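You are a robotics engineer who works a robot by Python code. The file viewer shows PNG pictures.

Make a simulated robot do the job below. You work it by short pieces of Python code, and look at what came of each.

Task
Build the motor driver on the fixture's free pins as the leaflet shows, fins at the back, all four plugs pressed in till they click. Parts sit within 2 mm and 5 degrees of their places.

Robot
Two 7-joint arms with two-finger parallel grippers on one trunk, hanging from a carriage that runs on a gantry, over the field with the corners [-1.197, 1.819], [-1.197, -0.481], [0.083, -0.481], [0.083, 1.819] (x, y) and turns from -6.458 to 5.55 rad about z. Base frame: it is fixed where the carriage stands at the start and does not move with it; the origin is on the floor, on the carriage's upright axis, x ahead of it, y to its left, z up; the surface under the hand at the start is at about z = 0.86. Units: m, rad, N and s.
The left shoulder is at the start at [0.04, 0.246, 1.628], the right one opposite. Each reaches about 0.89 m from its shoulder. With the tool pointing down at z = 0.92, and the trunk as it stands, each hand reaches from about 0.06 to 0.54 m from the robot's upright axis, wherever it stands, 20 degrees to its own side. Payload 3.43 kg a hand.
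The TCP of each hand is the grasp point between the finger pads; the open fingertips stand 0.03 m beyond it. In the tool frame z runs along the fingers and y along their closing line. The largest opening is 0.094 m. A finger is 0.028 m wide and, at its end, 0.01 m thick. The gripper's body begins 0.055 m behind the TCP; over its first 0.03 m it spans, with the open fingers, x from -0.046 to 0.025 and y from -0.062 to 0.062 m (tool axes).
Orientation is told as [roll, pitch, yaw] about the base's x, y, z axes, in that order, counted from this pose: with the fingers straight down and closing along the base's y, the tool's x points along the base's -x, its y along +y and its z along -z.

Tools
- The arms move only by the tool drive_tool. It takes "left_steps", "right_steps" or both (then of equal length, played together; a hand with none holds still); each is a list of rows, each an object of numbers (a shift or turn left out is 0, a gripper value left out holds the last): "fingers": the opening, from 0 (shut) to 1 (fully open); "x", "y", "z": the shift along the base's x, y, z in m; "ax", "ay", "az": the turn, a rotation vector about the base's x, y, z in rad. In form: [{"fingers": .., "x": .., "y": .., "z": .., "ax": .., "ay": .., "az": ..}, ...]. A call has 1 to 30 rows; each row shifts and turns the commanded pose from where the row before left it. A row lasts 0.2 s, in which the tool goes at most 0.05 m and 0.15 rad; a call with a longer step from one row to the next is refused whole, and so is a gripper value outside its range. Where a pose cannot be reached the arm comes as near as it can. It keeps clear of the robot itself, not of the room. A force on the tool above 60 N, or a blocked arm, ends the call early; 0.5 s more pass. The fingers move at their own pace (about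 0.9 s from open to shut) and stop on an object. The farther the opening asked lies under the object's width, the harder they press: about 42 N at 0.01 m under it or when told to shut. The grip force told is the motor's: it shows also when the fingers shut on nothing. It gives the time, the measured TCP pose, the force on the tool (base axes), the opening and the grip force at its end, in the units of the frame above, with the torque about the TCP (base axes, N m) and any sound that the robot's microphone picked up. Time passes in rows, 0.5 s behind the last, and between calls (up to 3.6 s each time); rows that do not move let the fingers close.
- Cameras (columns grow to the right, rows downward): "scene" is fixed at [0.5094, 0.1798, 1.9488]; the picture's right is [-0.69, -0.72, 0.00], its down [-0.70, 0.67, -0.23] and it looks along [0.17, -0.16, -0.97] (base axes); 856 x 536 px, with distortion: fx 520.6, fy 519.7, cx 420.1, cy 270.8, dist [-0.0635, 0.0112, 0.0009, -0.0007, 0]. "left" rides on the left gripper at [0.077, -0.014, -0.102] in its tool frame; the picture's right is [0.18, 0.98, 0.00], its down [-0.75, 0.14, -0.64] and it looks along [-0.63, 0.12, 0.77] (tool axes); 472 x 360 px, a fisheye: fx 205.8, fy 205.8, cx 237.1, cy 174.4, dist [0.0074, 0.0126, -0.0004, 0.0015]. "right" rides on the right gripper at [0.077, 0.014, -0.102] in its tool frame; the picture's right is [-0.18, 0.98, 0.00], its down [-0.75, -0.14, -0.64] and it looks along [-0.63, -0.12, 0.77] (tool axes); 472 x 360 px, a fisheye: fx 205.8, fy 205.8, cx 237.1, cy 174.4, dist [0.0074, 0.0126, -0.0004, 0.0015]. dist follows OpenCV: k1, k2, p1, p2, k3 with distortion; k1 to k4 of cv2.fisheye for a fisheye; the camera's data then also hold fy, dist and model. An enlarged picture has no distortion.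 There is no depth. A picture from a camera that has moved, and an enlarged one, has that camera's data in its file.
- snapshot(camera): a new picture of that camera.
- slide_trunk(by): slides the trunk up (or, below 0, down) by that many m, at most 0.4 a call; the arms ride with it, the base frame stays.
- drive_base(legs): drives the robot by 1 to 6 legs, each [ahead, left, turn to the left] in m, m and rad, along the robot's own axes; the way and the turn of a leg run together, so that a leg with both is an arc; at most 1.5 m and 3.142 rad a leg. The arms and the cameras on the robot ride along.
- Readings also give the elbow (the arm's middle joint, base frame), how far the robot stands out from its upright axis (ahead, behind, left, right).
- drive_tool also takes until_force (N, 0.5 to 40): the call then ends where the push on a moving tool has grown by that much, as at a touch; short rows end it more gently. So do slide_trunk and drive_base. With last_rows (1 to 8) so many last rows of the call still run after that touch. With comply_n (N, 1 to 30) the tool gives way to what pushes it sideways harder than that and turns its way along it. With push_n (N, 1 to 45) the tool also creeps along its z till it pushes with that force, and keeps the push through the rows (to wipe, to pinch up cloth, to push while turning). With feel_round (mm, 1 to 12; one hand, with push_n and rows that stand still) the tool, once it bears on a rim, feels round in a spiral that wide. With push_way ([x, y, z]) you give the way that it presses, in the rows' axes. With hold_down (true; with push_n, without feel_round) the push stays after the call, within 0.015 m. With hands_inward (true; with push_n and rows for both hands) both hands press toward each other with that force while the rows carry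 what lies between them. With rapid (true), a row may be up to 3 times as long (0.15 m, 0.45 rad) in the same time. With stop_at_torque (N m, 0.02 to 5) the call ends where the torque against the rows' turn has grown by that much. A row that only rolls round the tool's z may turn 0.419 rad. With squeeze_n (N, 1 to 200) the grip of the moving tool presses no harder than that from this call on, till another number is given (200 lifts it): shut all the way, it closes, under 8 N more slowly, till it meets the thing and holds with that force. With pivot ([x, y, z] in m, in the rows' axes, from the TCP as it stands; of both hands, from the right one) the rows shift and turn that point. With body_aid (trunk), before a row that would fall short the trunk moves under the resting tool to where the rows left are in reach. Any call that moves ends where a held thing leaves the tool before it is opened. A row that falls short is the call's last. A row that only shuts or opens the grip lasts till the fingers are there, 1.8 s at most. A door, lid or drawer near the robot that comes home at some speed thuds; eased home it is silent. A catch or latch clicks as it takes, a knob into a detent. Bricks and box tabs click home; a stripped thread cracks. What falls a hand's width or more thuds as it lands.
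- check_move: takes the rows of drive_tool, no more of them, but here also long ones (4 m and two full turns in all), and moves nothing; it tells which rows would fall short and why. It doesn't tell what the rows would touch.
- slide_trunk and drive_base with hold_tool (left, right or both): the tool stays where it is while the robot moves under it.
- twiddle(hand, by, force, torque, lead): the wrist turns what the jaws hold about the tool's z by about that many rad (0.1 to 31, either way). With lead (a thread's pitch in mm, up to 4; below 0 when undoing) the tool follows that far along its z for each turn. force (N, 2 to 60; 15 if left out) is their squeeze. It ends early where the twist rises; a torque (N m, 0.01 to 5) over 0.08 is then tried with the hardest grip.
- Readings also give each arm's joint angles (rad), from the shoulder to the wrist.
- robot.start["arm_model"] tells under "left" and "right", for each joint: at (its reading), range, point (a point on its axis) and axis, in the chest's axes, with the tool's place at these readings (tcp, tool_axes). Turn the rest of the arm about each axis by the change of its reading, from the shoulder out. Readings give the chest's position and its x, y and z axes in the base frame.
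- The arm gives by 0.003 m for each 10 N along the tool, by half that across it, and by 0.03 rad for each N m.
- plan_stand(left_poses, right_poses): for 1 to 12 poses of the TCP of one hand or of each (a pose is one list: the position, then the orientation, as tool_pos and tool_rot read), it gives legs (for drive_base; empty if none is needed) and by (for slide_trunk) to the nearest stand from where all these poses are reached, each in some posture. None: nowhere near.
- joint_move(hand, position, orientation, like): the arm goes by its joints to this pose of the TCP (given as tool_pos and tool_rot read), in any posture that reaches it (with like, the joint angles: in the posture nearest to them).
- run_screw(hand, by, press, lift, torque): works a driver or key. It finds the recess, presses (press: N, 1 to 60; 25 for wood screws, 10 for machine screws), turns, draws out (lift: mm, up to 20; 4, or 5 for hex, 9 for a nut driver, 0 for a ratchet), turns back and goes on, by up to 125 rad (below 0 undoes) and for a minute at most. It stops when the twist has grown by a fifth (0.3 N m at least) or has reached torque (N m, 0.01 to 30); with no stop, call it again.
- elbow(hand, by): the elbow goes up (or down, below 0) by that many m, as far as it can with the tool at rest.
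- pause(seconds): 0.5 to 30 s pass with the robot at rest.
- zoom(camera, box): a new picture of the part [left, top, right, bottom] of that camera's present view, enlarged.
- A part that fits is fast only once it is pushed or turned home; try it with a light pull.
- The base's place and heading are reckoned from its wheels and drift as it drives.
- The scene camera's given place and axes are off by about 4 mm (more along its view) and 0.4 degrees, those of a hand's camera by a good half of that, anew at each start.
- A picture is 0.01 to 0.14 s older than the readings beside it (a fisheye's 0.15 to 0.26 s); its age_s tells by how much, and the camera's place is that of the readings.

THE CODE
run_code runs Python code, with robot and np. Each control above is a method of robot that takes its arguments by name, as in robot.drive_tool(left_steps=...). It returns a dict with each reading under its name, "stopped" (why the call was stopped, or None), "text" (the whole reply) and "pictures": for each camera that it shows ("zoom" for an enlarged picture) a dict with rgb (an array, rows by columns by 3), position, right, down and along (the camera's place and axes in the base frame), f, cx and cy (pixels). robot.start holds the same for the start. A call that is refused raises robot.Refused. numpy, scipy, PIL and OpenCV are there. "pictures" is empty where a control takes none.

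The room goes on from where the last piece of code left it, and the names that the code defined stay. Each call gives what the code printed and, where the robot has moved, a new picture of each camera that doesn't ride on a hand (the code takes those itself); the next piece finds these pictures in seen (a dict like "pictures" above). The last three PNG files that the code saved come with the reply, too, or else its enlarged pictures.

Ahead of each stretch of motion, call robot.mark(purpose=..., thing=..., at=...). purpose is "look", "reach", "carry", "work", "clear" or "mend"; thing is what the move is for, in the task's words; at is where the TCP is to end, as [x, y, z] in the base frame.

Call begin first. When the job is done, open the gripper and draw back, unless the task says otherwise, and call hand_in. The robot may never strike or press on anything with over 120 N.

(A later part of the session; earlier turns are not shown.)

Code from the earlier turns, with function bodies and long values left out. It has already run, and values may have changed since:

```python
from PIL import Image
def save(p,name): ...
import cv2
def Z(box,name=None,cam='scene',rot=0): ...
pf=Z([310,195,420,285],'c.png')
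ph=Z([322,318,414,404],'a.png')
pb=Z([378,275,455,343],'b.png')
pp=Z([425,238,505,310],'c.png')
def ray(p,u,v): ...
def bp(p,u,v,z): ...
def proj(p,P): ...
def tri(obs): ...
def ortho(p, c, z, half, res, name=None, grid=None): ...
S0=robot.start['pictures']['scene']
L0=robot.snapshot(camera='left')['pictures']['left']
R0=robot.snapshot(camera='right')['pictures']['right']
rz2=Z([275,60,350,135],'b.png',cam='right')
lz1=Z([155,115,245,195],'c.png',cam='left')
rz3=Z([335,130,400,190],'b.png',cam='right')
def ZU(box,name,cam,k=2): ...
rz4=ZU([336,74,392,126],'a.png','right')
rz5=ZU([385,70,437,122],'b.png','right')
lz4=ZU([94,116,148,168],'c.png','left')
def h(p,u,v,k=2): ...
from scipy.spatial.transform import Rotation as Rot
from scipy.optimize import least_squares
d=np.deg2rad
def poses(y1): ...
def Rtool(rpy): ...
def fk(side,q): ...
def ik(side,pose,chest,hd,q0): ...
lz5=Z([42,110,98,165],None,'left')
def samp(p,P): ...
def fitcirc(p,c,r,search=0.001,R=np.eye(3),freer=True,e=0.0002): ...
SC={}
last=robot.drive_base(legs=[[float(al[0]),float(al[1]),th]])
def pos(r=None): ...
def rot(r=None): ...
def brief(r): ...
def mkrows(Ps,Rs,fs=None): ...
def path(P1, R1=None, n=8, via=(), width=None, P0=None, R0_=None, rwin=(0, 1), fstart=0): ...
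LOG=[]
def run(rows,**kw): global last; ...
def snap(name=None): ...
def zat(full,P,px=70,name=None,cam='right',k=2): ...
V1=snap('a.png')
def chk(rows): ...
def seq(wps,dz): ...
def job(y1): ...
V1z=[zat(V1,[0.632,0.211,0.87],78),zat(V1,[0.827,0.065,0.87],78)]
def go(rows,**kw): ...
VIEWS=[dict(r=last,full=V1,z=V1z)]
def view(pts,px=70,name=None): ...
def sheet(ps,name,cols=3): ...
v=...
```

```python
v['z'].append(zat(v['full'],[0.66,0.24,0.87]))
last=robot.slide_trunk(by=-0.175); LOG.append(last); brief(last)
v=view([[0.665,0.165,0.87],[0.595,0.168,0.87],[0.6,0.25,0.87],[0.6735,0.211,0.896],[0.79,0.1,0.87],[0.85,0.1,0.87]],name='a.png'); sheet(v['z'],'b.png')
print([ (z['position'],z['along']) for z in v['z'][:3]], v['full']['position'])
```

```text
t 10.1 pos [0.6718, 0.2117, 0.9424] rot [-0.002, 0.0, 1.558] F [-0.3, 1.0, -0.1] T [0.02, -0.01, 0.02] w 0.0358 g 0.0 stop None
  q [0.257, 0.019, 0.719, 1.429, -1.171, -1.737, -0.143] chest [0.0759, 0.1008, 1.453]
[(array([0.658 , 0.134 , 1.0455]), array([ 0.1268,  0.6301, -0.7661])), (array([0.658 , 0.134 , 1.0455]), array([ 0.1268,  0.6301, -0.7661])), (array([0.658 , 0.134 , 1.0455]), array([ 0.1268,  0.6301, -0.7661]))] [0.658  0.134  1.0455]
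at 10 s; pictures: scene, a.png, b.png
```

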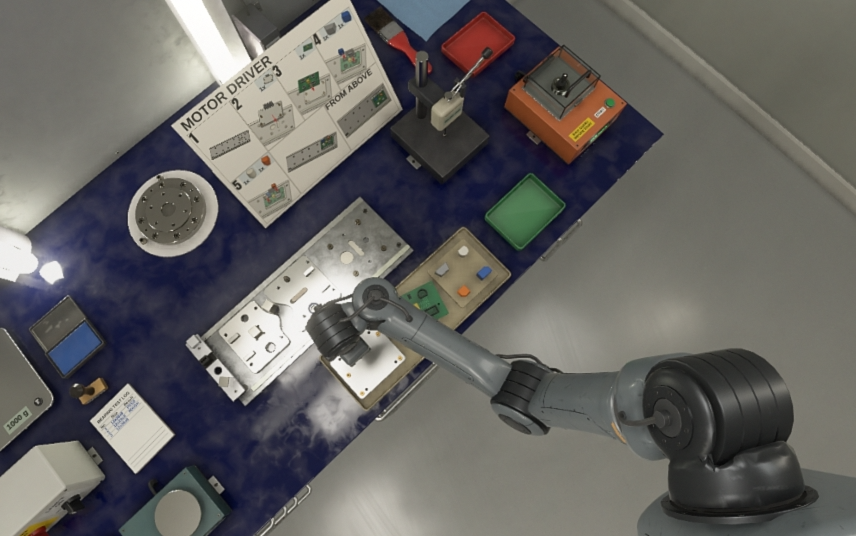

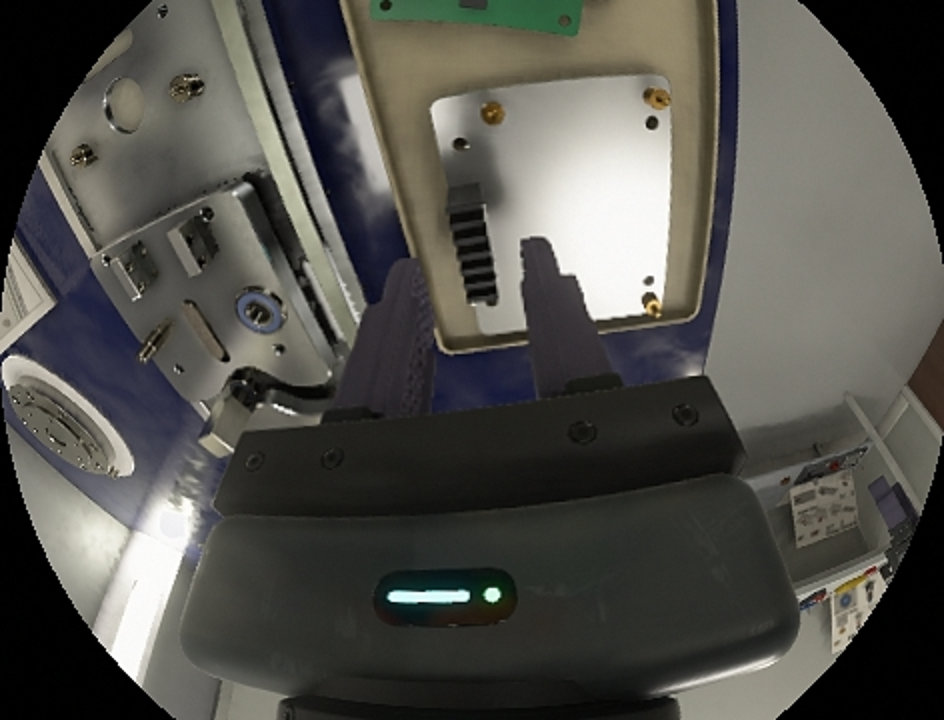

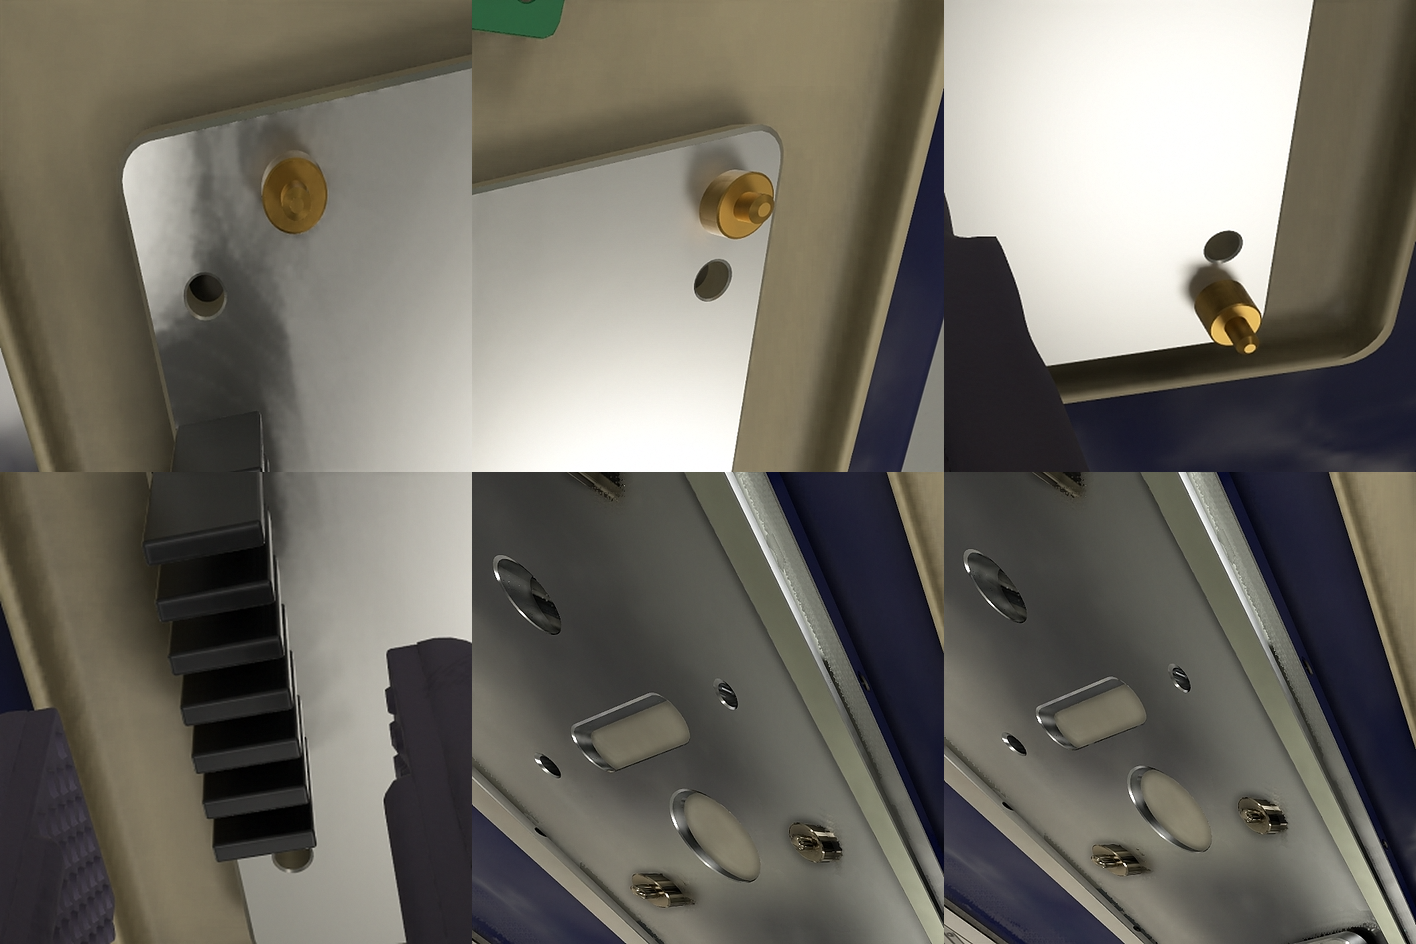

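```python
v['z'].append(zat(v['full'],[0.688,0.106,0.87])); v['z'].append(zat(v['full'],[0.622,0.125,0.87]))
from scipy.sparse import lil_matrix
def camR(p):
    M=np.stack([p['right'],p['down'],p['along']],1); U,_,Vt=np.linalg.svd(M); return U@Vt
for w in VIEWS: w.update(cam='right',pre=False)
PRE=[dict(cam='scene',pre=True,full=S0,z=[pf,ph,pb,pp],r=robot.start),
     dict(cam='left',pre=True,full=L0,z=[lz1,lz4,lz5],r=robot.start),
     dict(cam='right',pre=True,full=R0,z=[rz4,rz5,rz3,rz2],r=robot.start)]
CAL=dict(scene=np.zeros(6),left=np.zeros(6),right=np.zeros(6),drift=np.zeros(3))
def campose(w,CAL=None,nz=None):
    CAL=CAL or globals()['CAL']; nz=w.get('nz',np.zeros(6)) if nz is None else nz
    if 'R' not in w: w['R']=camR(w['full']); w['o']=np.array(w['full']['position'],float)
    cam=w.get('cam','right'); c=CAL[cam]; R=w['R']@Rot.from_rotvec(c[3:]).as_matrix(); o=w['o']+w['R']@c[:3]
    if cam!='scene':
        t=np.array(w['r'][cam+'_tool_pos']); N=Rot.from_rotvec(nz[3:]).as_matrix(); R=N@R; o=t+N@(o-t)+nz[:3]
    if w.get('pre'):
        D=Rot.from_rotvec([0,0,CAL['drift'][2]]).as_matrix(); R=D@R; o=D@o+np.r_[CAL['drift'][:2],0]
    return o,R
def cp(w,p,pose=None):
    o,R=pose or campose(w)
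    if 'fl' not in p: p['fl']=p['rgb'].astype(float)
    q=dict(p); q.update(position=o,right=R[:,0],down=R[:,1],along=R[:,2]); return q
def bestpic(w,P,m=0.005,pose=None):
    best=None
    for p in w['z']:
        q=cp(w,p,pose); 
        if (np.array(P)-q['position'])@q['along']<=0: continue
        uv=proj(q,np.array(P)+np.array([[m,0,0],[-m,0,0],[0,m,0],[0,-m,0]])); H,W=p['rgb'].shape[:2]
        mg=min(uv[:,0].min(),uv[:,1].min(),W-uv[:,0].max(),H-uv[:,1].max())
        if mg>1 and (best is None or mg>best[0]): best=(mg,q)
    return best and best[1]
RAD={k:{'h':.0032,'s':.0044,'b':.0024,'f':.0062}[k[0]] for k in SC}; RAD['fbig']=.0146
LM={k:SC[k][1]+np.array([-0.0015,0.001,0]) for k in SC}
for k,(i,j),r in (('fs1',(146,420),.0032),('fs2',(742,422),.0032),('fmid',(448,611),.0064)):
    P=np.array([0.888-i*.00014,0.125-j*.00014,0.873]); LM[k]=bp(pf,*proj(pf,P)[0],0.8665)+np.array([-0.0015,0.001,0]); RAD[k]=r
def patch(q,c,r,R=np.eye(3),txt='',n=120):
    hw=r*1.0+0.003; g=np.linspace(hw,-hw,n); X,Y=np.meshgrid(g,g,indexing='ij')
    im=np.ascontiguousarray(np.clip(samp(q,c+np.stack([X,Y,0*X],-1)@R.T),0,255).astype(np.uint8))
    for a in np.linspace(0,2*np.pi,16,endpoint=False):
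        im[int(round((n-1)/2*(1+r/hw*np.cos(a)))),int(round((n-1)/2*(1+r/hw*np.sin(a))))]=(255,0,255)
    cv2.putText(im,txt,(1,10),0,0.38,(255,0,0),1); return im
def detect(w,keys,search=0.003,tag=''):
    out=[]; w.setdefault('obs',{})
    for k in keys:
        q=bestpic(w,LM[k],RAD[k]+0.001)
        if q is None: continue
        c,r,s=fitcirc(q,LM[k],RAD[k],search); o,R=campose(w); dv=R.T@(c-o); w['obs'][k]=dv/np.linalg.norm(dv)
        out.append(patch(q,c,r,txt='%s %s %.1f'%(tag,k,s)))
    return out
ims=[]
for i,w in enumerate(PRE+VIEWS): ims+=detect(w,list(LM),0.0036,str(i))
sheet(ims,'a.png',12)
```

```text
at 10 s; pictures: a.png
```

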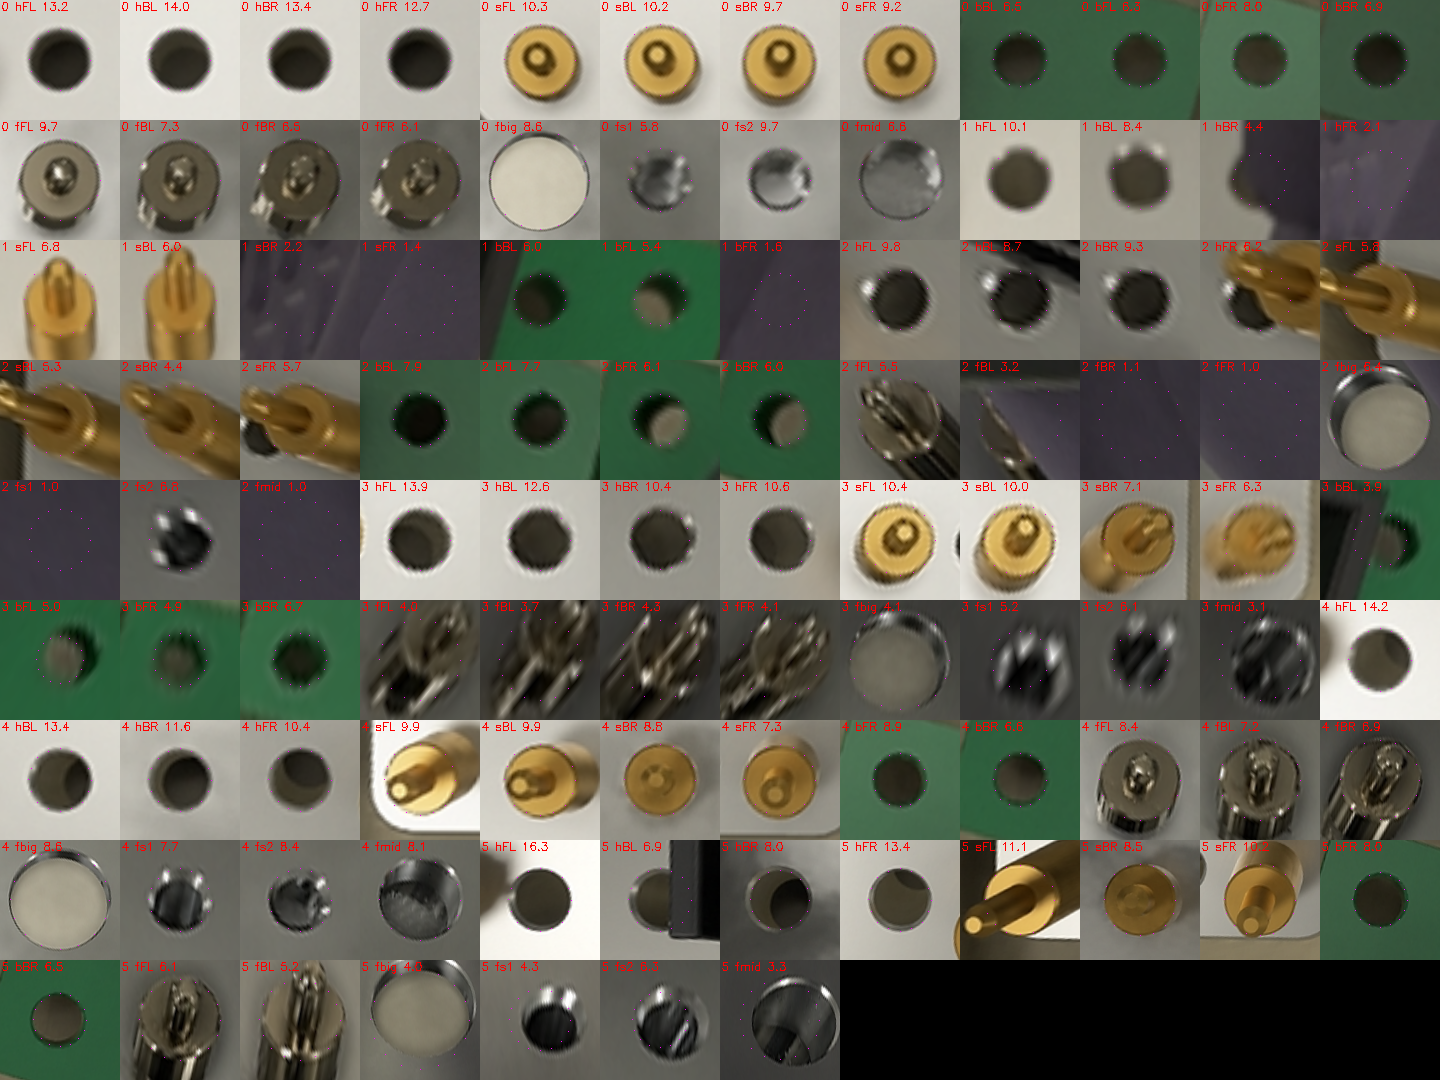

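```python
ALL=lambda: PRE+VIEWS
bad={1:['hBR','hFR','sBR','sFR','bFR'],2:['hFR','fBL','fBR','fFR','fs1','fmid','fbig','fs2'],3:['bBL','bFL','fFL','fBL','fBR','fFR','fs1','fs2','fmid','fbig'],4:['fs1','fs2','fmid'],5:['hBL','fbig','fs1','fs2','fmid']}
for i,ks in bad.items():
    for k in ks: ALL()[i]['obs'].pop(k,None)
EXTRA=[]
def BA(verbose=True):
    global CAL
    W=[w for w in ALL() if w.get('obs')]; keys=[k for k in LM if any(k in w['obs'] for w in W)]
    x0=np.r_[CAL['scene'],CAL['left'],CAL['right'],CAL['drift'],np.concatenate([w.get('nz',np.zeros(6)) for w in W]),np.concatenate([LM[k] for k in keys])]
    sig=np.r_[[.004]*3,[.007]*3,[.002]*3,[.004]*3,[.002]*3,[.004]*3,.003,.003,.005,np.tile([.0005]*3+[.0015]*3,len(W))]
    L0_=np.array([LM[k] for k in keys]); idx=[[keys.index(k) for k in w['obs']] for w in W]; D=[np.array(list(w['obs'].values())) for w in W]
    def un(x): return dict(scene=x[:6],left=x[6:12],right=x[12:18],drift=x[18:21]),x[21:21+6*len(W)].reshape(-1,6),x[21+6*len(W):].reshape(-1,3)
    def f(x,raw=False):
        C,N,L=un(x); out=[x[:len(sig)]/sig,((L-L0_)/0.02).ravel()]; E=[]
        for w,n,i,dd in zip(W,N,idx,D):
            o,R=campose(w,C,n); X=(L[i]-o)@R; dist=np.linalg.norm(X,axis=1,keepdims=True); e=X-dd*dist; E.append(np.linalg.norm(e,axis=1))
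            e=e/(0.00008 if w['cam']=='scene' else 0.00004+0.00025*dist); s=(e**2).sum(1,keepdims=True)/4+1e-12
            out.append((e*np.sqrt(np.log1p(s)/s) if ROB else e).ravel())
        Ld=dict(zip(keys,L))
        for g in GROUPS:
            zs=np.array([Ld[k][2] for k in g if k in Ld]); 
            if len(zs): out.append((zs-zs.mean())/0.00005)
        for fn in EXTRA: out.append(fn(C,Ld))
        return E if raw else np.concatenate(out)
    global ROB
    for ROB in (False,True): x0=least_squares(f,x0,x_scale=1e-3,diff_step=None,max_nfev=25).x
    CAL,N,L=un(x0)
    for w,n in zip(W,N): w['nz']=n
    for k,l in zip(keys,L): LM[k]=l
    if verbose:
        for k in CAL: print(k,CAL[k])
        for w,e in list(zip(W,f(x0,True)))[-verbose if verbose is not True else 0:]: print(w['cam'],w['nz'],{k:round(float(x)*1000,2) for k,x in zip(w['obs'],e)})
C4=('FL','BL','BR','FR')
GROUPS=[[g+c for c in C4] for g in 'hsbf']+[['fbig','fs1','fs2','fmid']]
BA()
for k in LM: print(k,LM[k])
```

```text
scene [ 0.0014  0.001  -0.0065  0.0015  0.0012  0.0052]
left [-0.0019 -0.0014 -0.0012 -0.0006 -0.0015  0.0016]
right [-0.0007 -0.0003  0.0018 -0.0024 -0.0022  0.0025]
drift [-0.0014  0.0003  0.0012]
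scene [ 0. -0. -0.  0.  0.  0.] {'hFL': 0.09, 'hBL': 0.03, 'hBR': 0.01, 'hFR': 0.1, 'sFL': 0.07, 'sBL': 0.06, 'sBR': 0.2, 'sFR': 0.08, 'bBL': 0.01, 'bFL': 0.04, 'bFR': 0.08, 'bBR': 0.04, 'fFL': 0.08, 'fBL': 0.03, 'fBR': 0.03, 'fFR': 0.0, 'fbig': 0.01, 'fs1': 0.0, 'fs2': 0.0, 'fmid': 0.0}
left [-0.0001 -0.0001  0.      0.0001 -0.0002 -0.0002] {'hFL': 0.01, 'hBL': 0.02, 'sFL': 0.18, 'sBL': 0.24, 'bBL': 0.01, 'bFL': 0.03}
right [ 0.0001  0.0001  0.0002  0.0009 -0.0004  0.    ] {'hFL': 0.21, 'hBL': 0.05, 'hBR': 0.04, 'sFL': 0.03, 'sBL': 0.11, 'sBR': 0.05, 'sFR': 0.1, 'bBL': 0.06, 'bFL': 0.17, 'bFR': 0.03, 'bBR': 0.07, 'fFL': 0.05}
right [-0.0002 -0.0002 -0.0003 -0.0007  0.0014  0.0019] {'hFL': 0.09, 'hBL': 0.18, 'hBR': 0.18, 'hFR': 0.16, 'sFL': 0.11, 'sBL': 0.19, 'sBR': 0.18, 'sFR': 0.15, 'bFR': 0.16, 'bBR': 0.02}
right [ 0.0008  0.0002  0.0001 -0.0003 -0.002  -0.0031] {'hFL': 0.1, 'hBL': 0.06, 'hBR': 0.02, 'hFR': 0.04, 'sFL': 0.29, 'sBL': 0.06, 'sBR': 0.04, 'sFR': 0.24, 'bFR': 0.03, 'bBR': 0.07, 'fFL': 0.02, 'fBL': 0.08, 'fBR': 0.12, 'fbig': 0.02}
right [-0.0006  0.0001 -0.      0.0015  0.0002  0.0007] {'hFL': 0.09, 'hBR': 0.06, 'hFR': 0.08, 'sFL': 0.09, 'sBR': 0.07, 'sFR': 0.09, 'bFR': 0.05, 'bBR': 0.19, 'fFL': 0.26, 'fBL': 0.14}
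hFL [0.5898 0.2519 0.869 ]
hBL [0.6728 0.2507 0.869 ]
hBR [0.6715 0.1694 0.869 ]
hFR [0.5885 0.1708 0.869 ]
sFL [0.5894 0.2635 0.8772]
sBL [0.6355 0.2588 0.8772]
sBR [0.6559 0.158  0.8772]
sFR [0.5878 0.1591 0.8772]
bBL [0.6136 0.0222 0.8705]
bFL [0.6566 0.0052 0.8705]
bFR [0.6867 0.105  0.8705]
bBR [0.6214 0.1246 0.8705]
fFL [0.7836 0.1036 0.8745]
fBL [0.8666 0.1036 0.8745]
fBR [0.8664 0.0225 0.8745]
fFR [0.7834 0.0226 0.8745]
fbig [0.8258 0.0937 0.8664]
fs1 [0.8681 0.0639 0.8664]
fs2 [0.7836 0.064  0.8664]
fmid [0.8251 0.0373 0.8664]
at 10 s; pictures: none, as the robot has not moved
```

```python
robot.mark(purpose='reach',thing='heat sink with the fins',at=[0.674,0.210,0.904])
rows=path([0.6742,0.2101,0.904],[0,0,d(89.1)],n=5,via=[[0.6742,0.2101,0.93]])+[dict(fingers=0.0)]
go(rows)
vg=view([[0.665,0.165,0.87],[0.595,0.168,0.87],[0.6,0.25,0.87],[0.6735,0.2,0.89],[0.79,0.1,0.87],[0.622,0.125,0.87],[0.687,0.105,0.87]],name='a.png'); sheet(vg['z'],'b.png',4)
```

```text
t 12.3 pos [0.674, 0.21, 0.905] rot [0.0, 0.0, 1.556] F [-0.6, 0.3, 1.1] T [0.06, -0.01, -0.08] w 0.0139 g 42.3 stop None
  q [0.19, 0.147, 0.545, 1.319, -1.086, -1.541, -0.082] chest [0.0758, 0.1009, 1.4529]
  > right joints allow a turn about the tool's z of: [6.283, -3.84]
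at 12 s; pictures: scene, a.png, b.png
```

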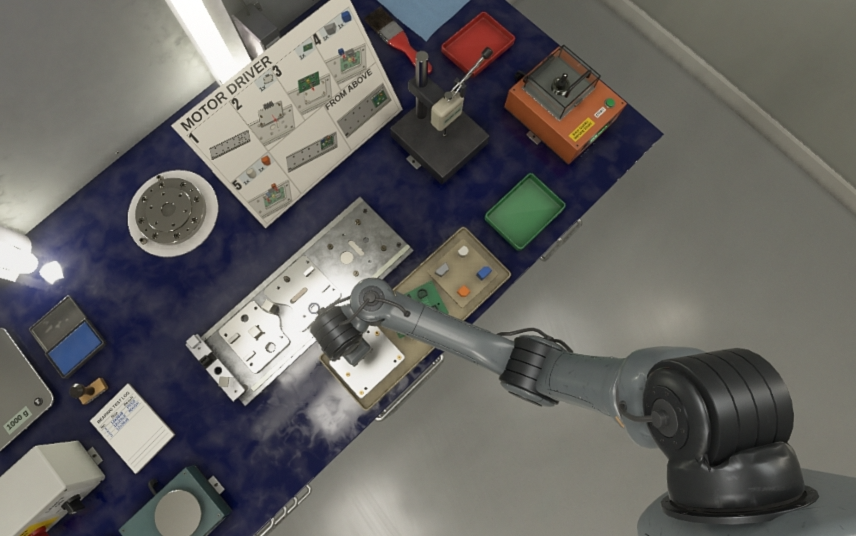

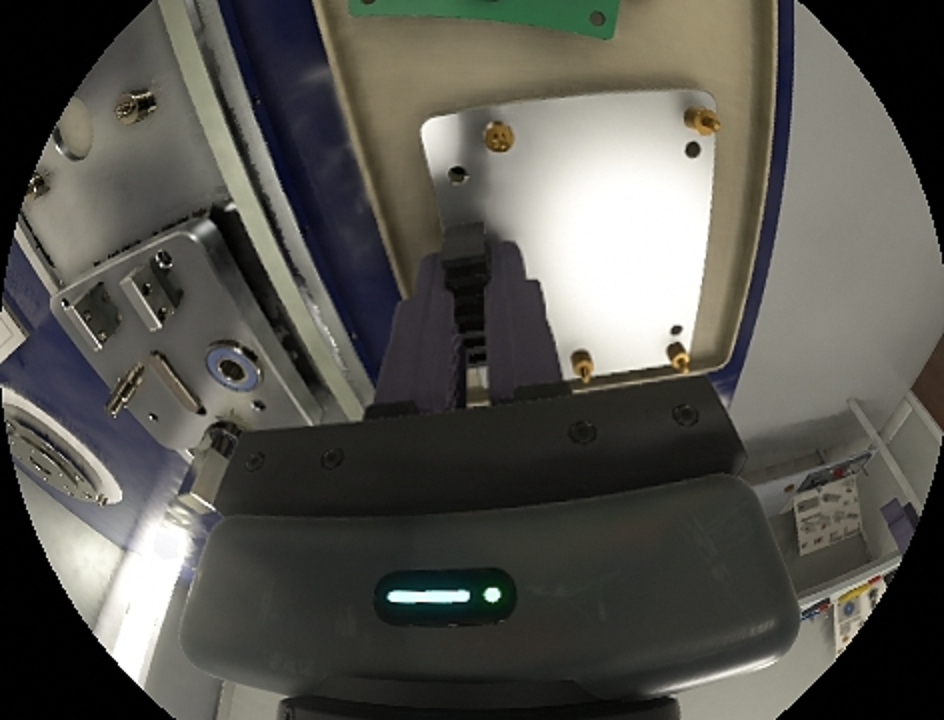

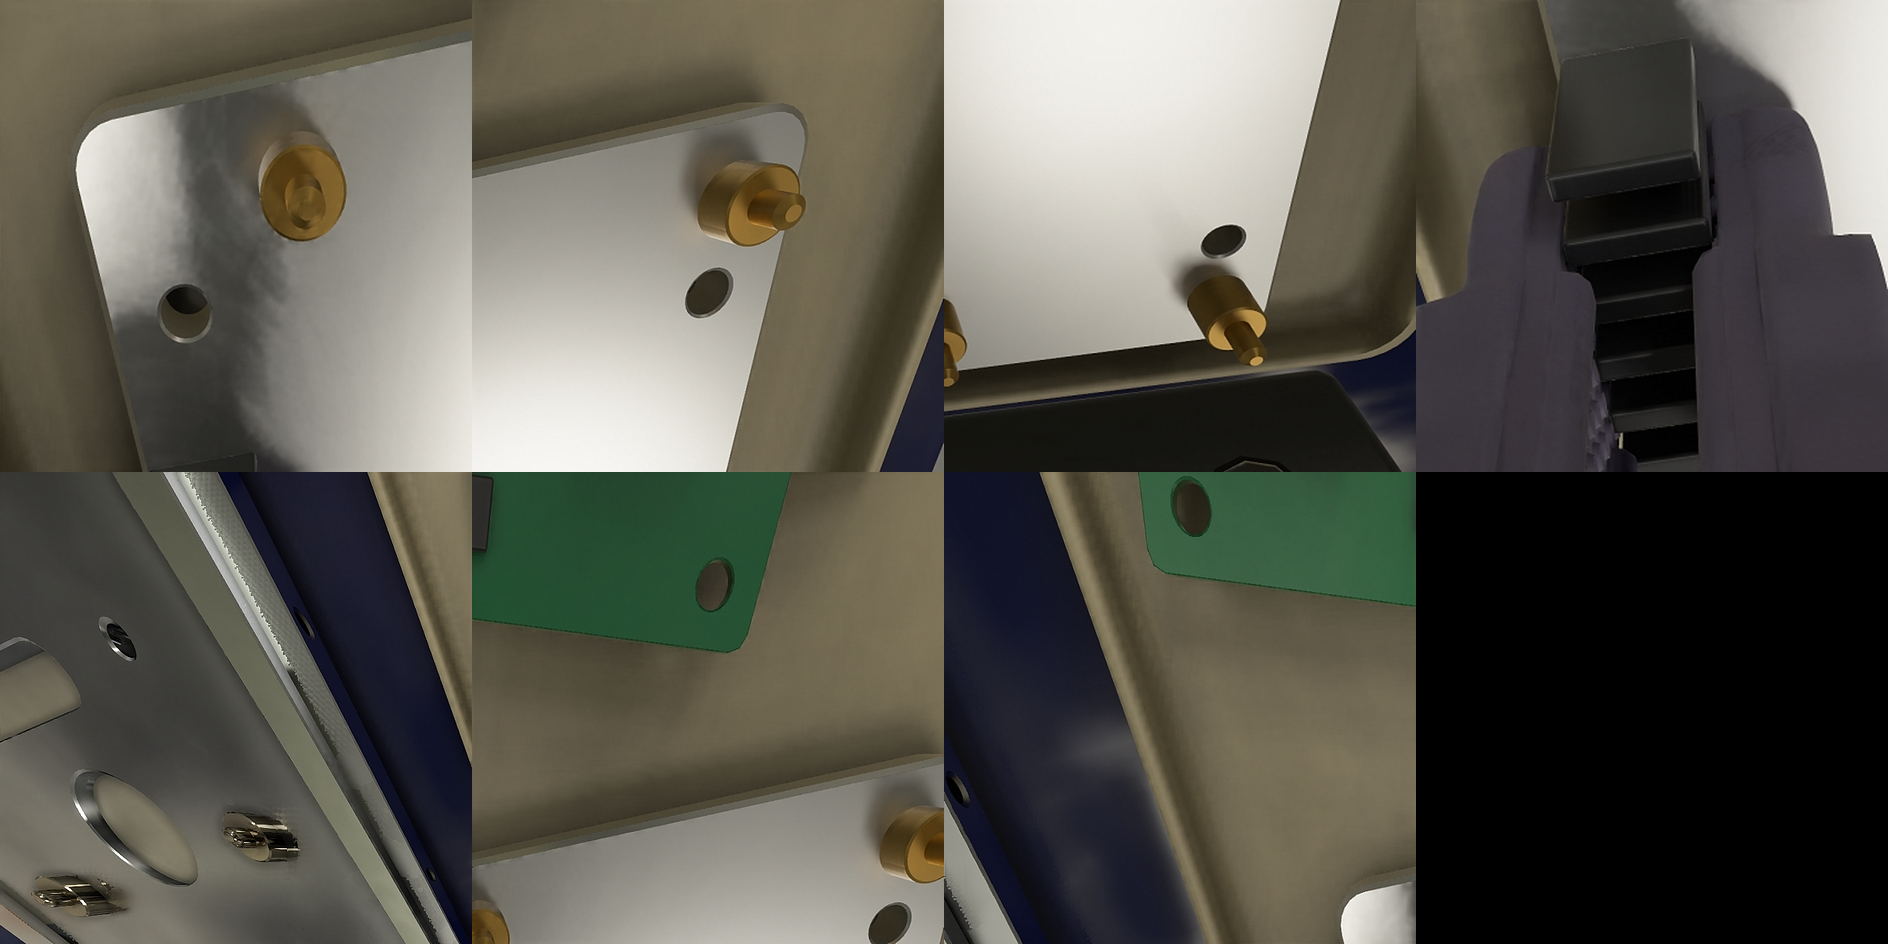

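```python
pn=Z([265,250,345,325],None)
w=VIEWS[1]
ims=[]
for z in (0.885,0.895,0.905):
    ims+= [ortho(cp(PRE[0],pn),(0.83,0.2),z,(0.07,0.06),0.0003),ortho(cp(PRE[2],rz3),(0.83,0.2),z,(0.07,0.06),0.0003,grid=0.02),ortho(cp(VIEWS[2],VIEWS[2]['full']),(0.83,0.2),z,(0.07,0.06),0.0003)]
sheet(ims,'a.png',3)
rows=path([0.862,0.088,0.958],[0,0,d(89.9)],n=12,via=[[0.674,0.21,0.955],[0.674,0.21,0.96],[0.76,0.115,0.975]])
print(chk(rows)); print(pos()+np.cumsum([[r['x'],r['y'],r['z']] for r in rows],0))
```

```text
every row is in reach
[[0.674  0.21   0.9124]
 [0.6752 0.2087 0.9303]
 [0.6867 0.1973 0.9501]
 [0.7052 0.1804 0.9584]
 [0.7253 0.1636 0.9624]
 [0.7462 0.1476 0.9644]
 [0.768  0.1325 0.9652]
 [0.7905 0.1186 0.965 ]
 [0.8139 0.1062 0.9637]
 [0.8381 0.0958 0.9614]
 [0.8549 0.09   0.9591]
 [0.862  0.088  0.958 ]]
at 12 s; pictures: scene, a.png
```

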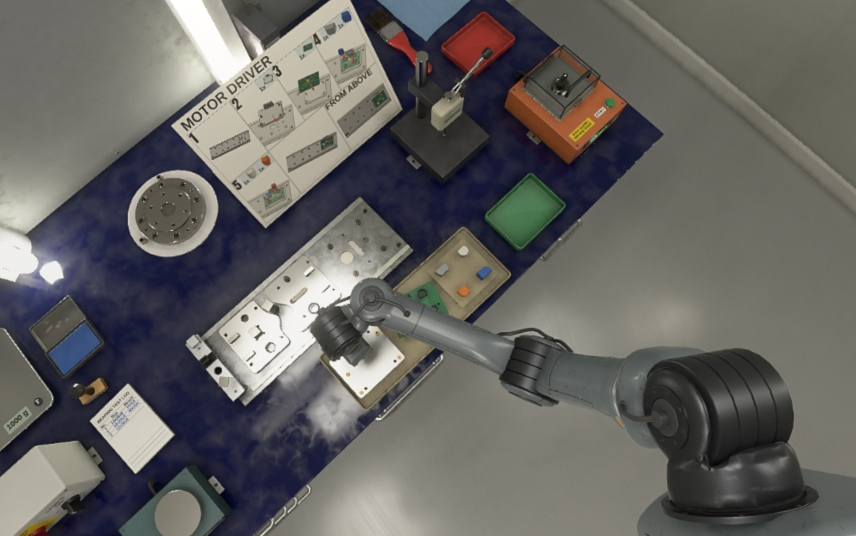

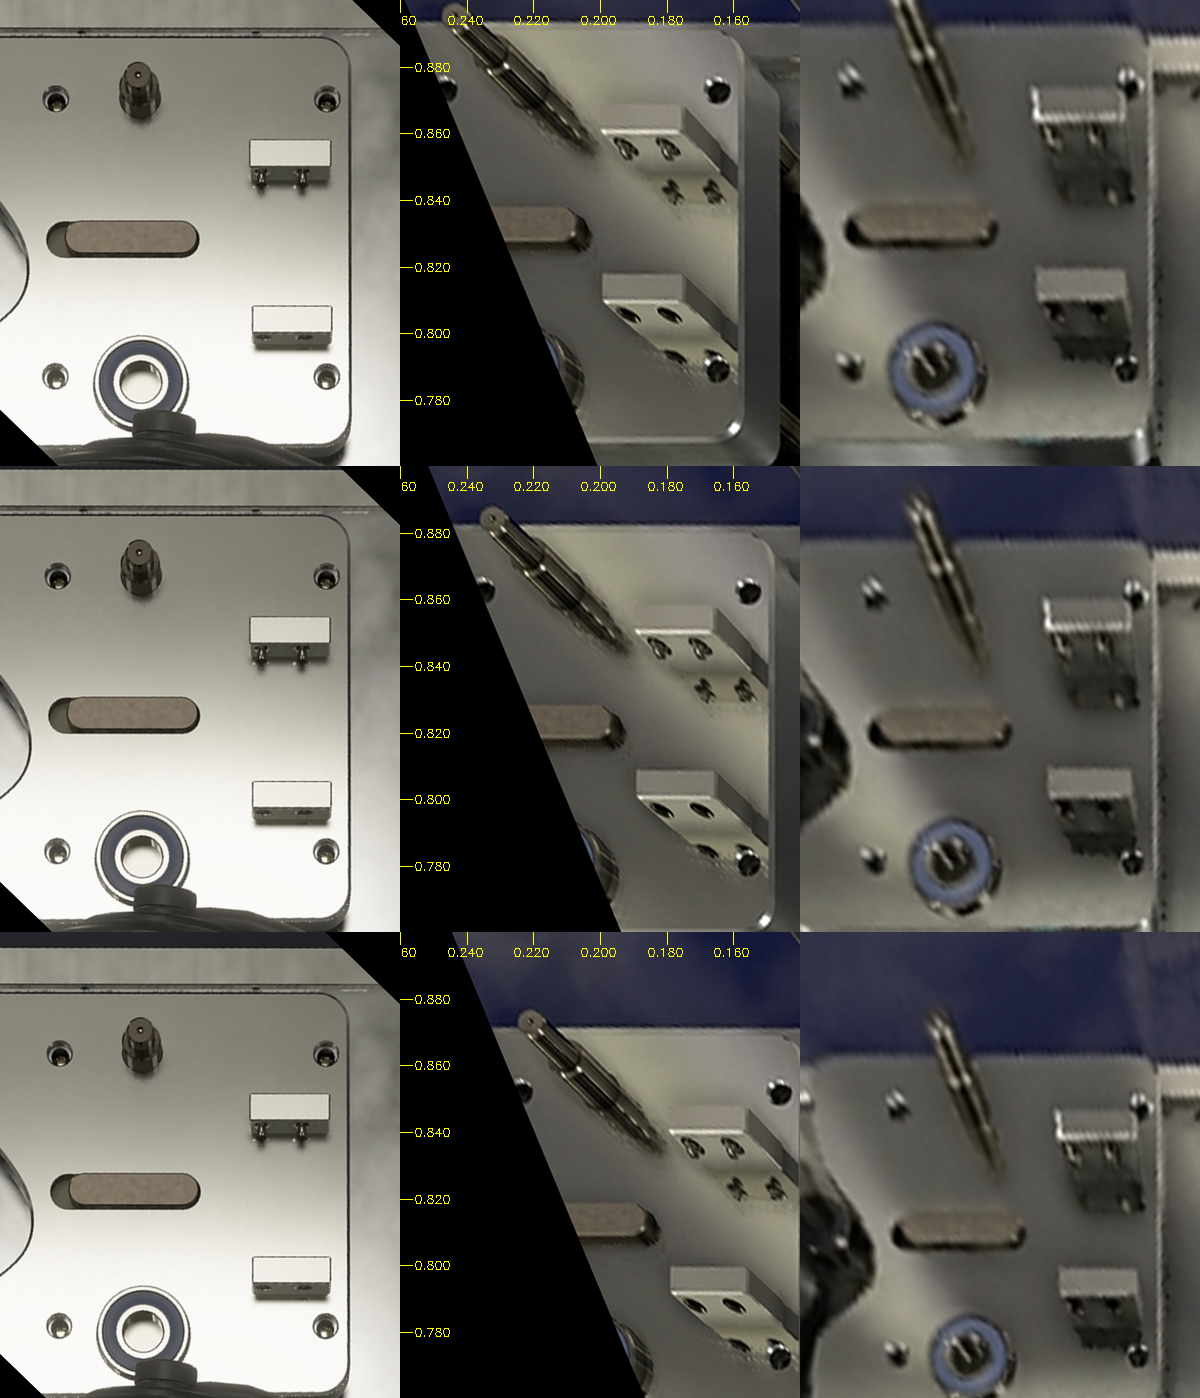

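```python
robot.mark(purpose='carry',thing='heat sink with the fins',at=[0.8685,0.063,0.917])
go(rows)
T=pos(); off=T-pos(vg['r'])
v=view([LM['hBR']+off+[-.007,-.005,0],LM['hFR']+off+[0,-.005,0],LM['hFL']+off+[0,.005,0],LM['sBL']+off,LM['fBR'],LM['fFR'],[0.878,-0.005,0.866],[0.77,-0.005,0.866]],name='a.png'); sheet(v['z'],'b.png',4)
```

```text
t 15.5 pos [0.8621, 0.0871, 0.9569] rot [-0.007, -0.001, 1.568] F [-0.3, -0.3, -2.8] T [0.03, -0.18, 0.0] w 0.0139 g 42.0 stop None
  q [0.457, 0.574, 0.63, 0.764, -0.908, -1.401, -0.529] chest [0.0756, 0.1008, 1.4529]
  > right joints allow a turn about the tool's z of: [6.283, -3.142]
at 16 s; pictures: scene, a.png, b.png
```

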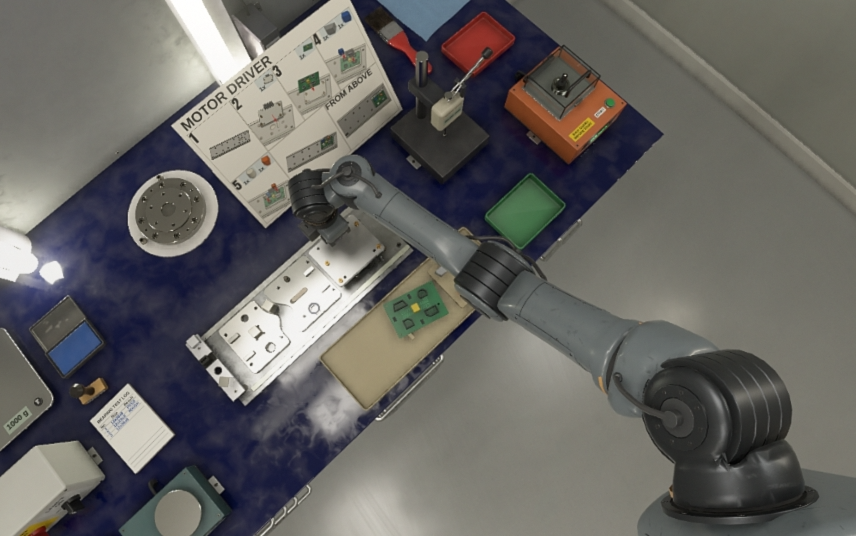

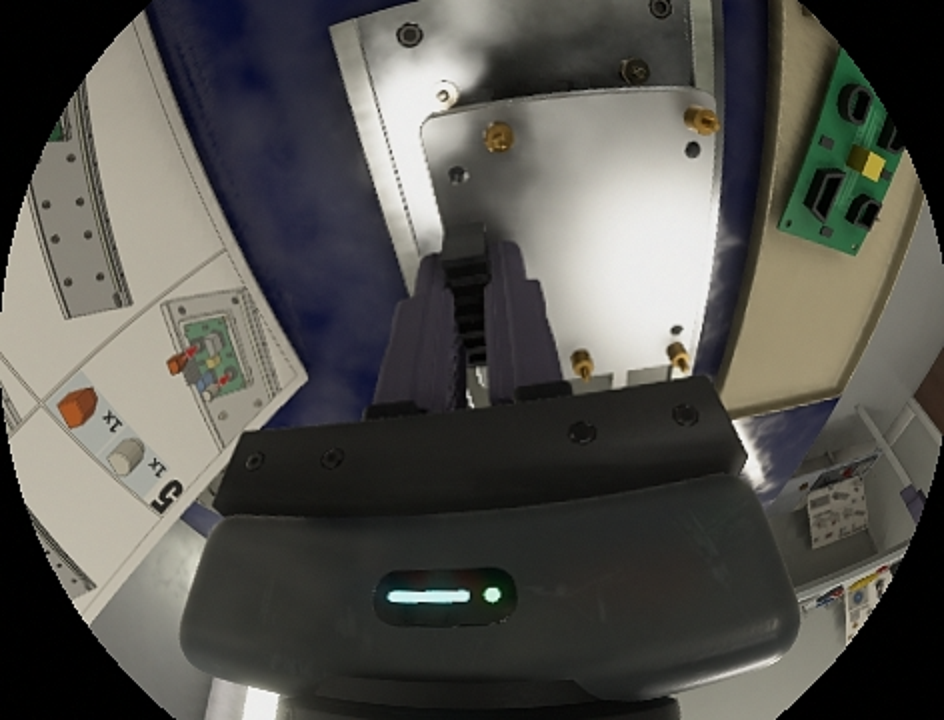

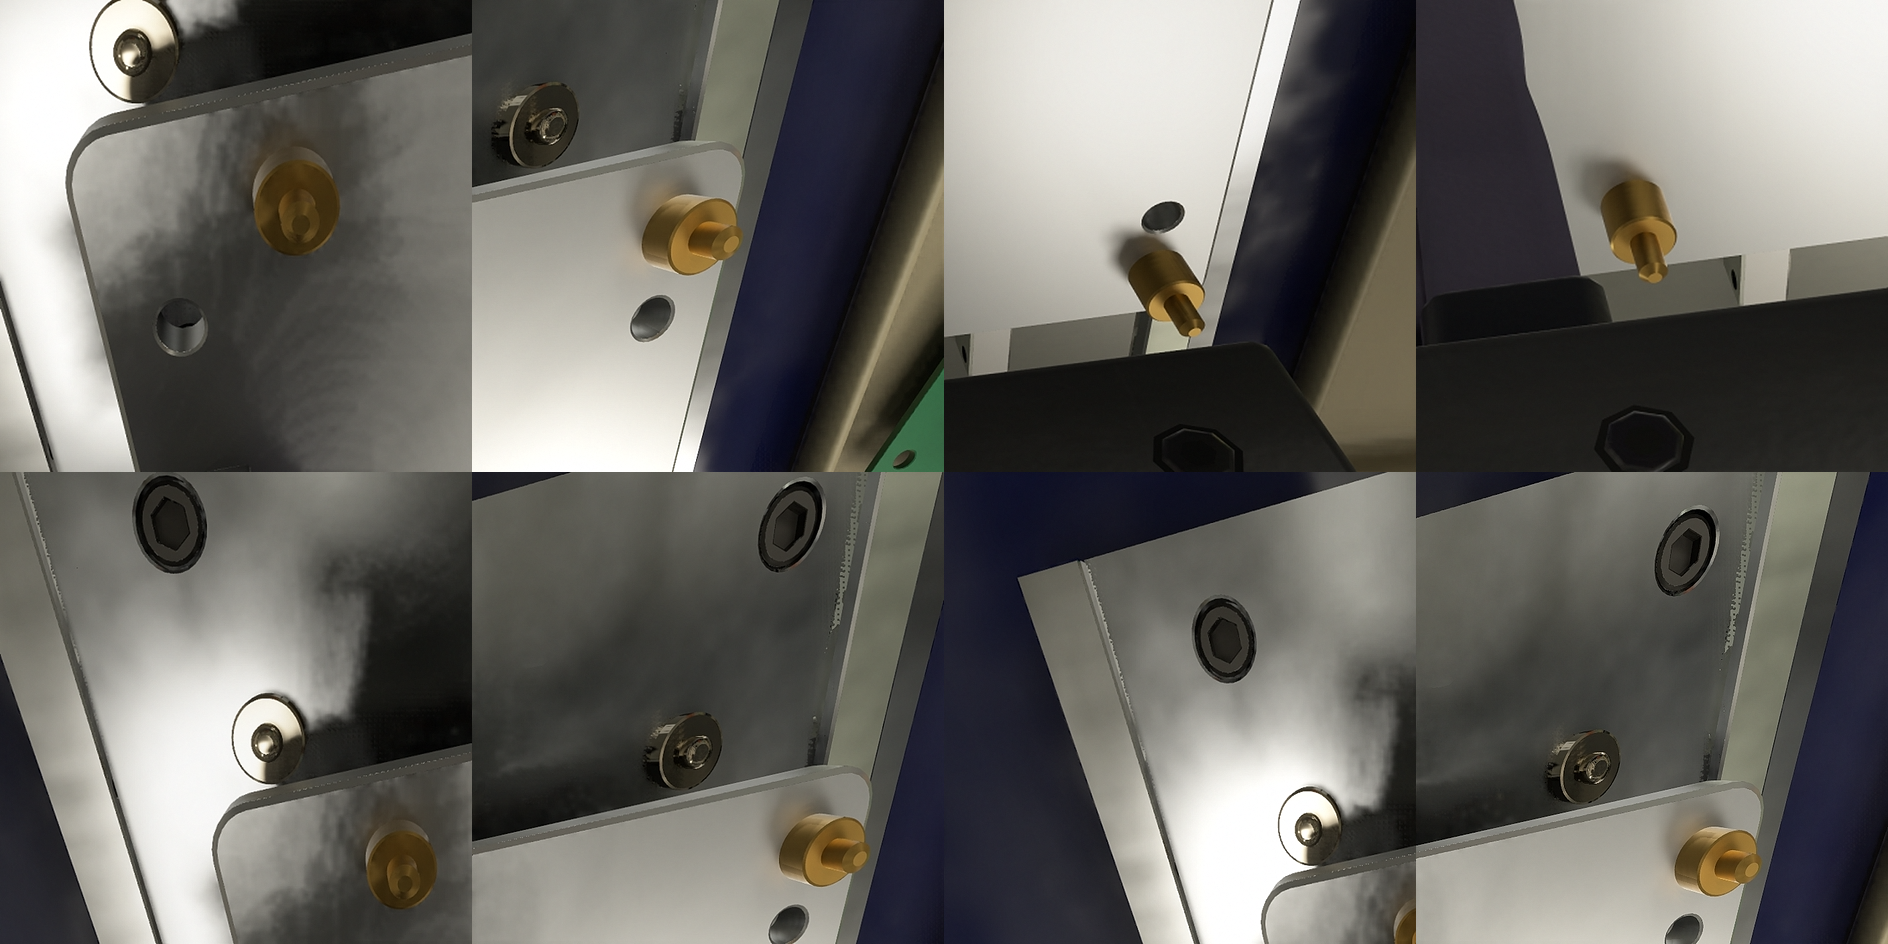

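```python
for k in ('bFR','bBR','bFL'): v['z'].append(zat(v['full'],LM[k],56))
for w in VIEWS: w.update(cam='right',pre=False)
q=cp(PRE[0],pf)
LM['fscB']=bp(q,430,97,0.8664); LM['fscF']=bp(q,629.5,298.5,0.8664); RAD['fscB']=RAD['fscF']=0.0052
GROUPS[4]+=['fscB','fscF']
ims=detect(PRE[0],['fscB','fscF'],0.001,'s')
ims+=detect(vg,['bFR','bBR','fFL'],0.002,'g')
ims+=detect(v,['fBR','fFR','fscB','fscF','bFR','bBR','bFL'],0.003,'v')
BA(2)
def kabsch2(A,B):
    a=A[:,:2]-A[:,:2].mean(0); b=B[:,:2]-B[:,:2].mean(0)
    th=np.arctan2((a[:,0]*b[:,1]-a[:,1]*b[:,0]).sum(),(a*b).sum()); R=Rot.from_rotvec([0,0,th]); return R,B.mean(0)-R.apply(A.mean(0))
HK=[g+c for g in 'hs' for c in C4]
def fitobj(w,M,R,t,keys,search=0.002,tag='',tilt=0.05,zs=0.01):
    o,Rc=campose(w); D=[];ks=[];im=[]
    for k in keys:
        P=R.apply(M[k])+t; q=bestpic(w,P,RAD[k]+.001)
        if q is None: continue
        c,r,s=fitcirc(q,P,RAD[k],search); D.append((c-o)/np.linalg.norm(c-o)); ks.append(k); im.append(patch(q,c,r,txt='%s %s %.1f'%(tag,k,s)))
    D=np.array(D); X=R.apply(np.array([M[k] for k in ks]))+t; m=X.mean(0)
    def e(x):
        Y=Rot.from_rotvec(x[3:]).apply(X-m)+m+x[:3]-o; return Y-D*np.linalg.norm(Y,axis=1,keepdims=True)
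    s=least_squares(lambda x:np.r_[e(x).ravel()/.0001,x[3:5]/tilt,x[2]/zs],np.zeros(6),x_scale=1e-3); dR=Rot.from_rotvec(s.x[3:])
    print('fit',s.x,dict(zip(ks,np.round(np.linalg.norm(e(s.x),axis=1)*1000,2).tolist())))
    return dR*R,dR.apply(t-m)+m+s.x[:3],im
def tcp(w):
    nz=w.get('nz',np.zeros(6)); return pos(w['r'])+nz[:3],Rot.from_rotvec(nz[3:])*rot(w['r'])
HM={k:LM[k].copy() for k in HK}; vis=['hBR','hFR','hFL','sBR','sFR','sFL','sBL']
Rg,tg,im=fitobj(vg,HM,Rot.identity(),np.zeros(3),vis,tag='g'); ims+=im
def follow(R,t,w0,w1):
    p0,r0=tcp(w0); p1,r1=tcp(w1); dR=r1*r0.inv(); return dR*R,dR.apply(t-p0)+p1
Rh,th_,im=fitobj(v,HM,*follow(Rg,tg,vg,v),vis,tag='v'); ims+=im
sheet(ims,'a.png',10)
Rt,tt=kabsch2(np.array([HM['h'+c] for c in C4]),np.array([LM['f'+c]+[0,0,.0065] for c in C4]))
for c in C4: print(c,Rh.apply(HM['h'+c])+th_,LM['f'+c],Rt.apply(HM['h'+c])+tt)
def goal(w,R,t,Rt,tt):
    p,r=tcp(w); dR=Rt*R.inv(); return dR.apply(p-t)+tt,dR*r
Pg,Rgl=goal(v,Rh,th_,Rt,tt); print('now',tcp(v)[0],tcp(v)[1].as_euler('xyz'),'goal',Pg,Rgl.as_euler('xyz'))
```

```text
scene [ 0.0005 -0.0009 -0.0053 -0.0009  0.0023  0.0043]
left [-0.002  -0.0017 -0.0013 -0.0004 -0.001   0.0014]
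right [-0.0006 -0.0005  0.0016 -0.0023 -0.001   0.0021]
drift [-0.0015  0.001   0.0002]
right [-0.0002 -0.0002  0.0003 -0.0004  0.0002  0.0024] {'bBR': 0.05, 'fFL': 0.06}
right [ 0.0005 -0.0004  0.0001 -0.0005  0.0011  0.0016] {'fBR': 0.03, 'fFR': 0.06, 'fscB': 0.55, 'fscF': 0.11, 'bFR': 0.08, 'bBR': 0.09, 'bFL': 0.09}
fit [ 0.0019 -0.      0.0007 -0.0028 -0.0055 -0.0002] {'hBR': 0.04, 'hFR': 0.09, 'hFL': 0.07, 'sBR': 0.01, 'sFR': 0.06, 'sFL': 0.09}
fit [-0.0006  0.001  -0.0007 -0.0016  0.0102  0.0001] {'hBR': 0.14, 'hFR': 0.02, 'hFL': 0.14, 'sBR': 0.05, 'sFR': 0.11, 'sFL': 0.05, 'sBL': 0.07}
FL [0.7793 0.1289 0.9204] [0.7826 0.1037 0.8751] [0.7825 0.1039 0.8816]
BL [0.8621 0.1285 0.9205] [0.8654 0.1038 0.8751] [0.8654 0.1038 0.8816]
BR [0.8618 0.0473 0.9208] [0.8652 0.0228 0.8751] [0.8653 0.0226 0.8816]
FR [0.7788 0.0477 0.9207] [0.7823 0.0229 0.8751] [0.7823 0.0228 0.8816]
now [0.8626 0.0867 0.957 ] [-0.0059 -0.0005  1.5696] goal [0.8661 0.0619 0.918 ] [-0.0045 -0.0039  1.5732]
at 16 s; pictures: a.png
```

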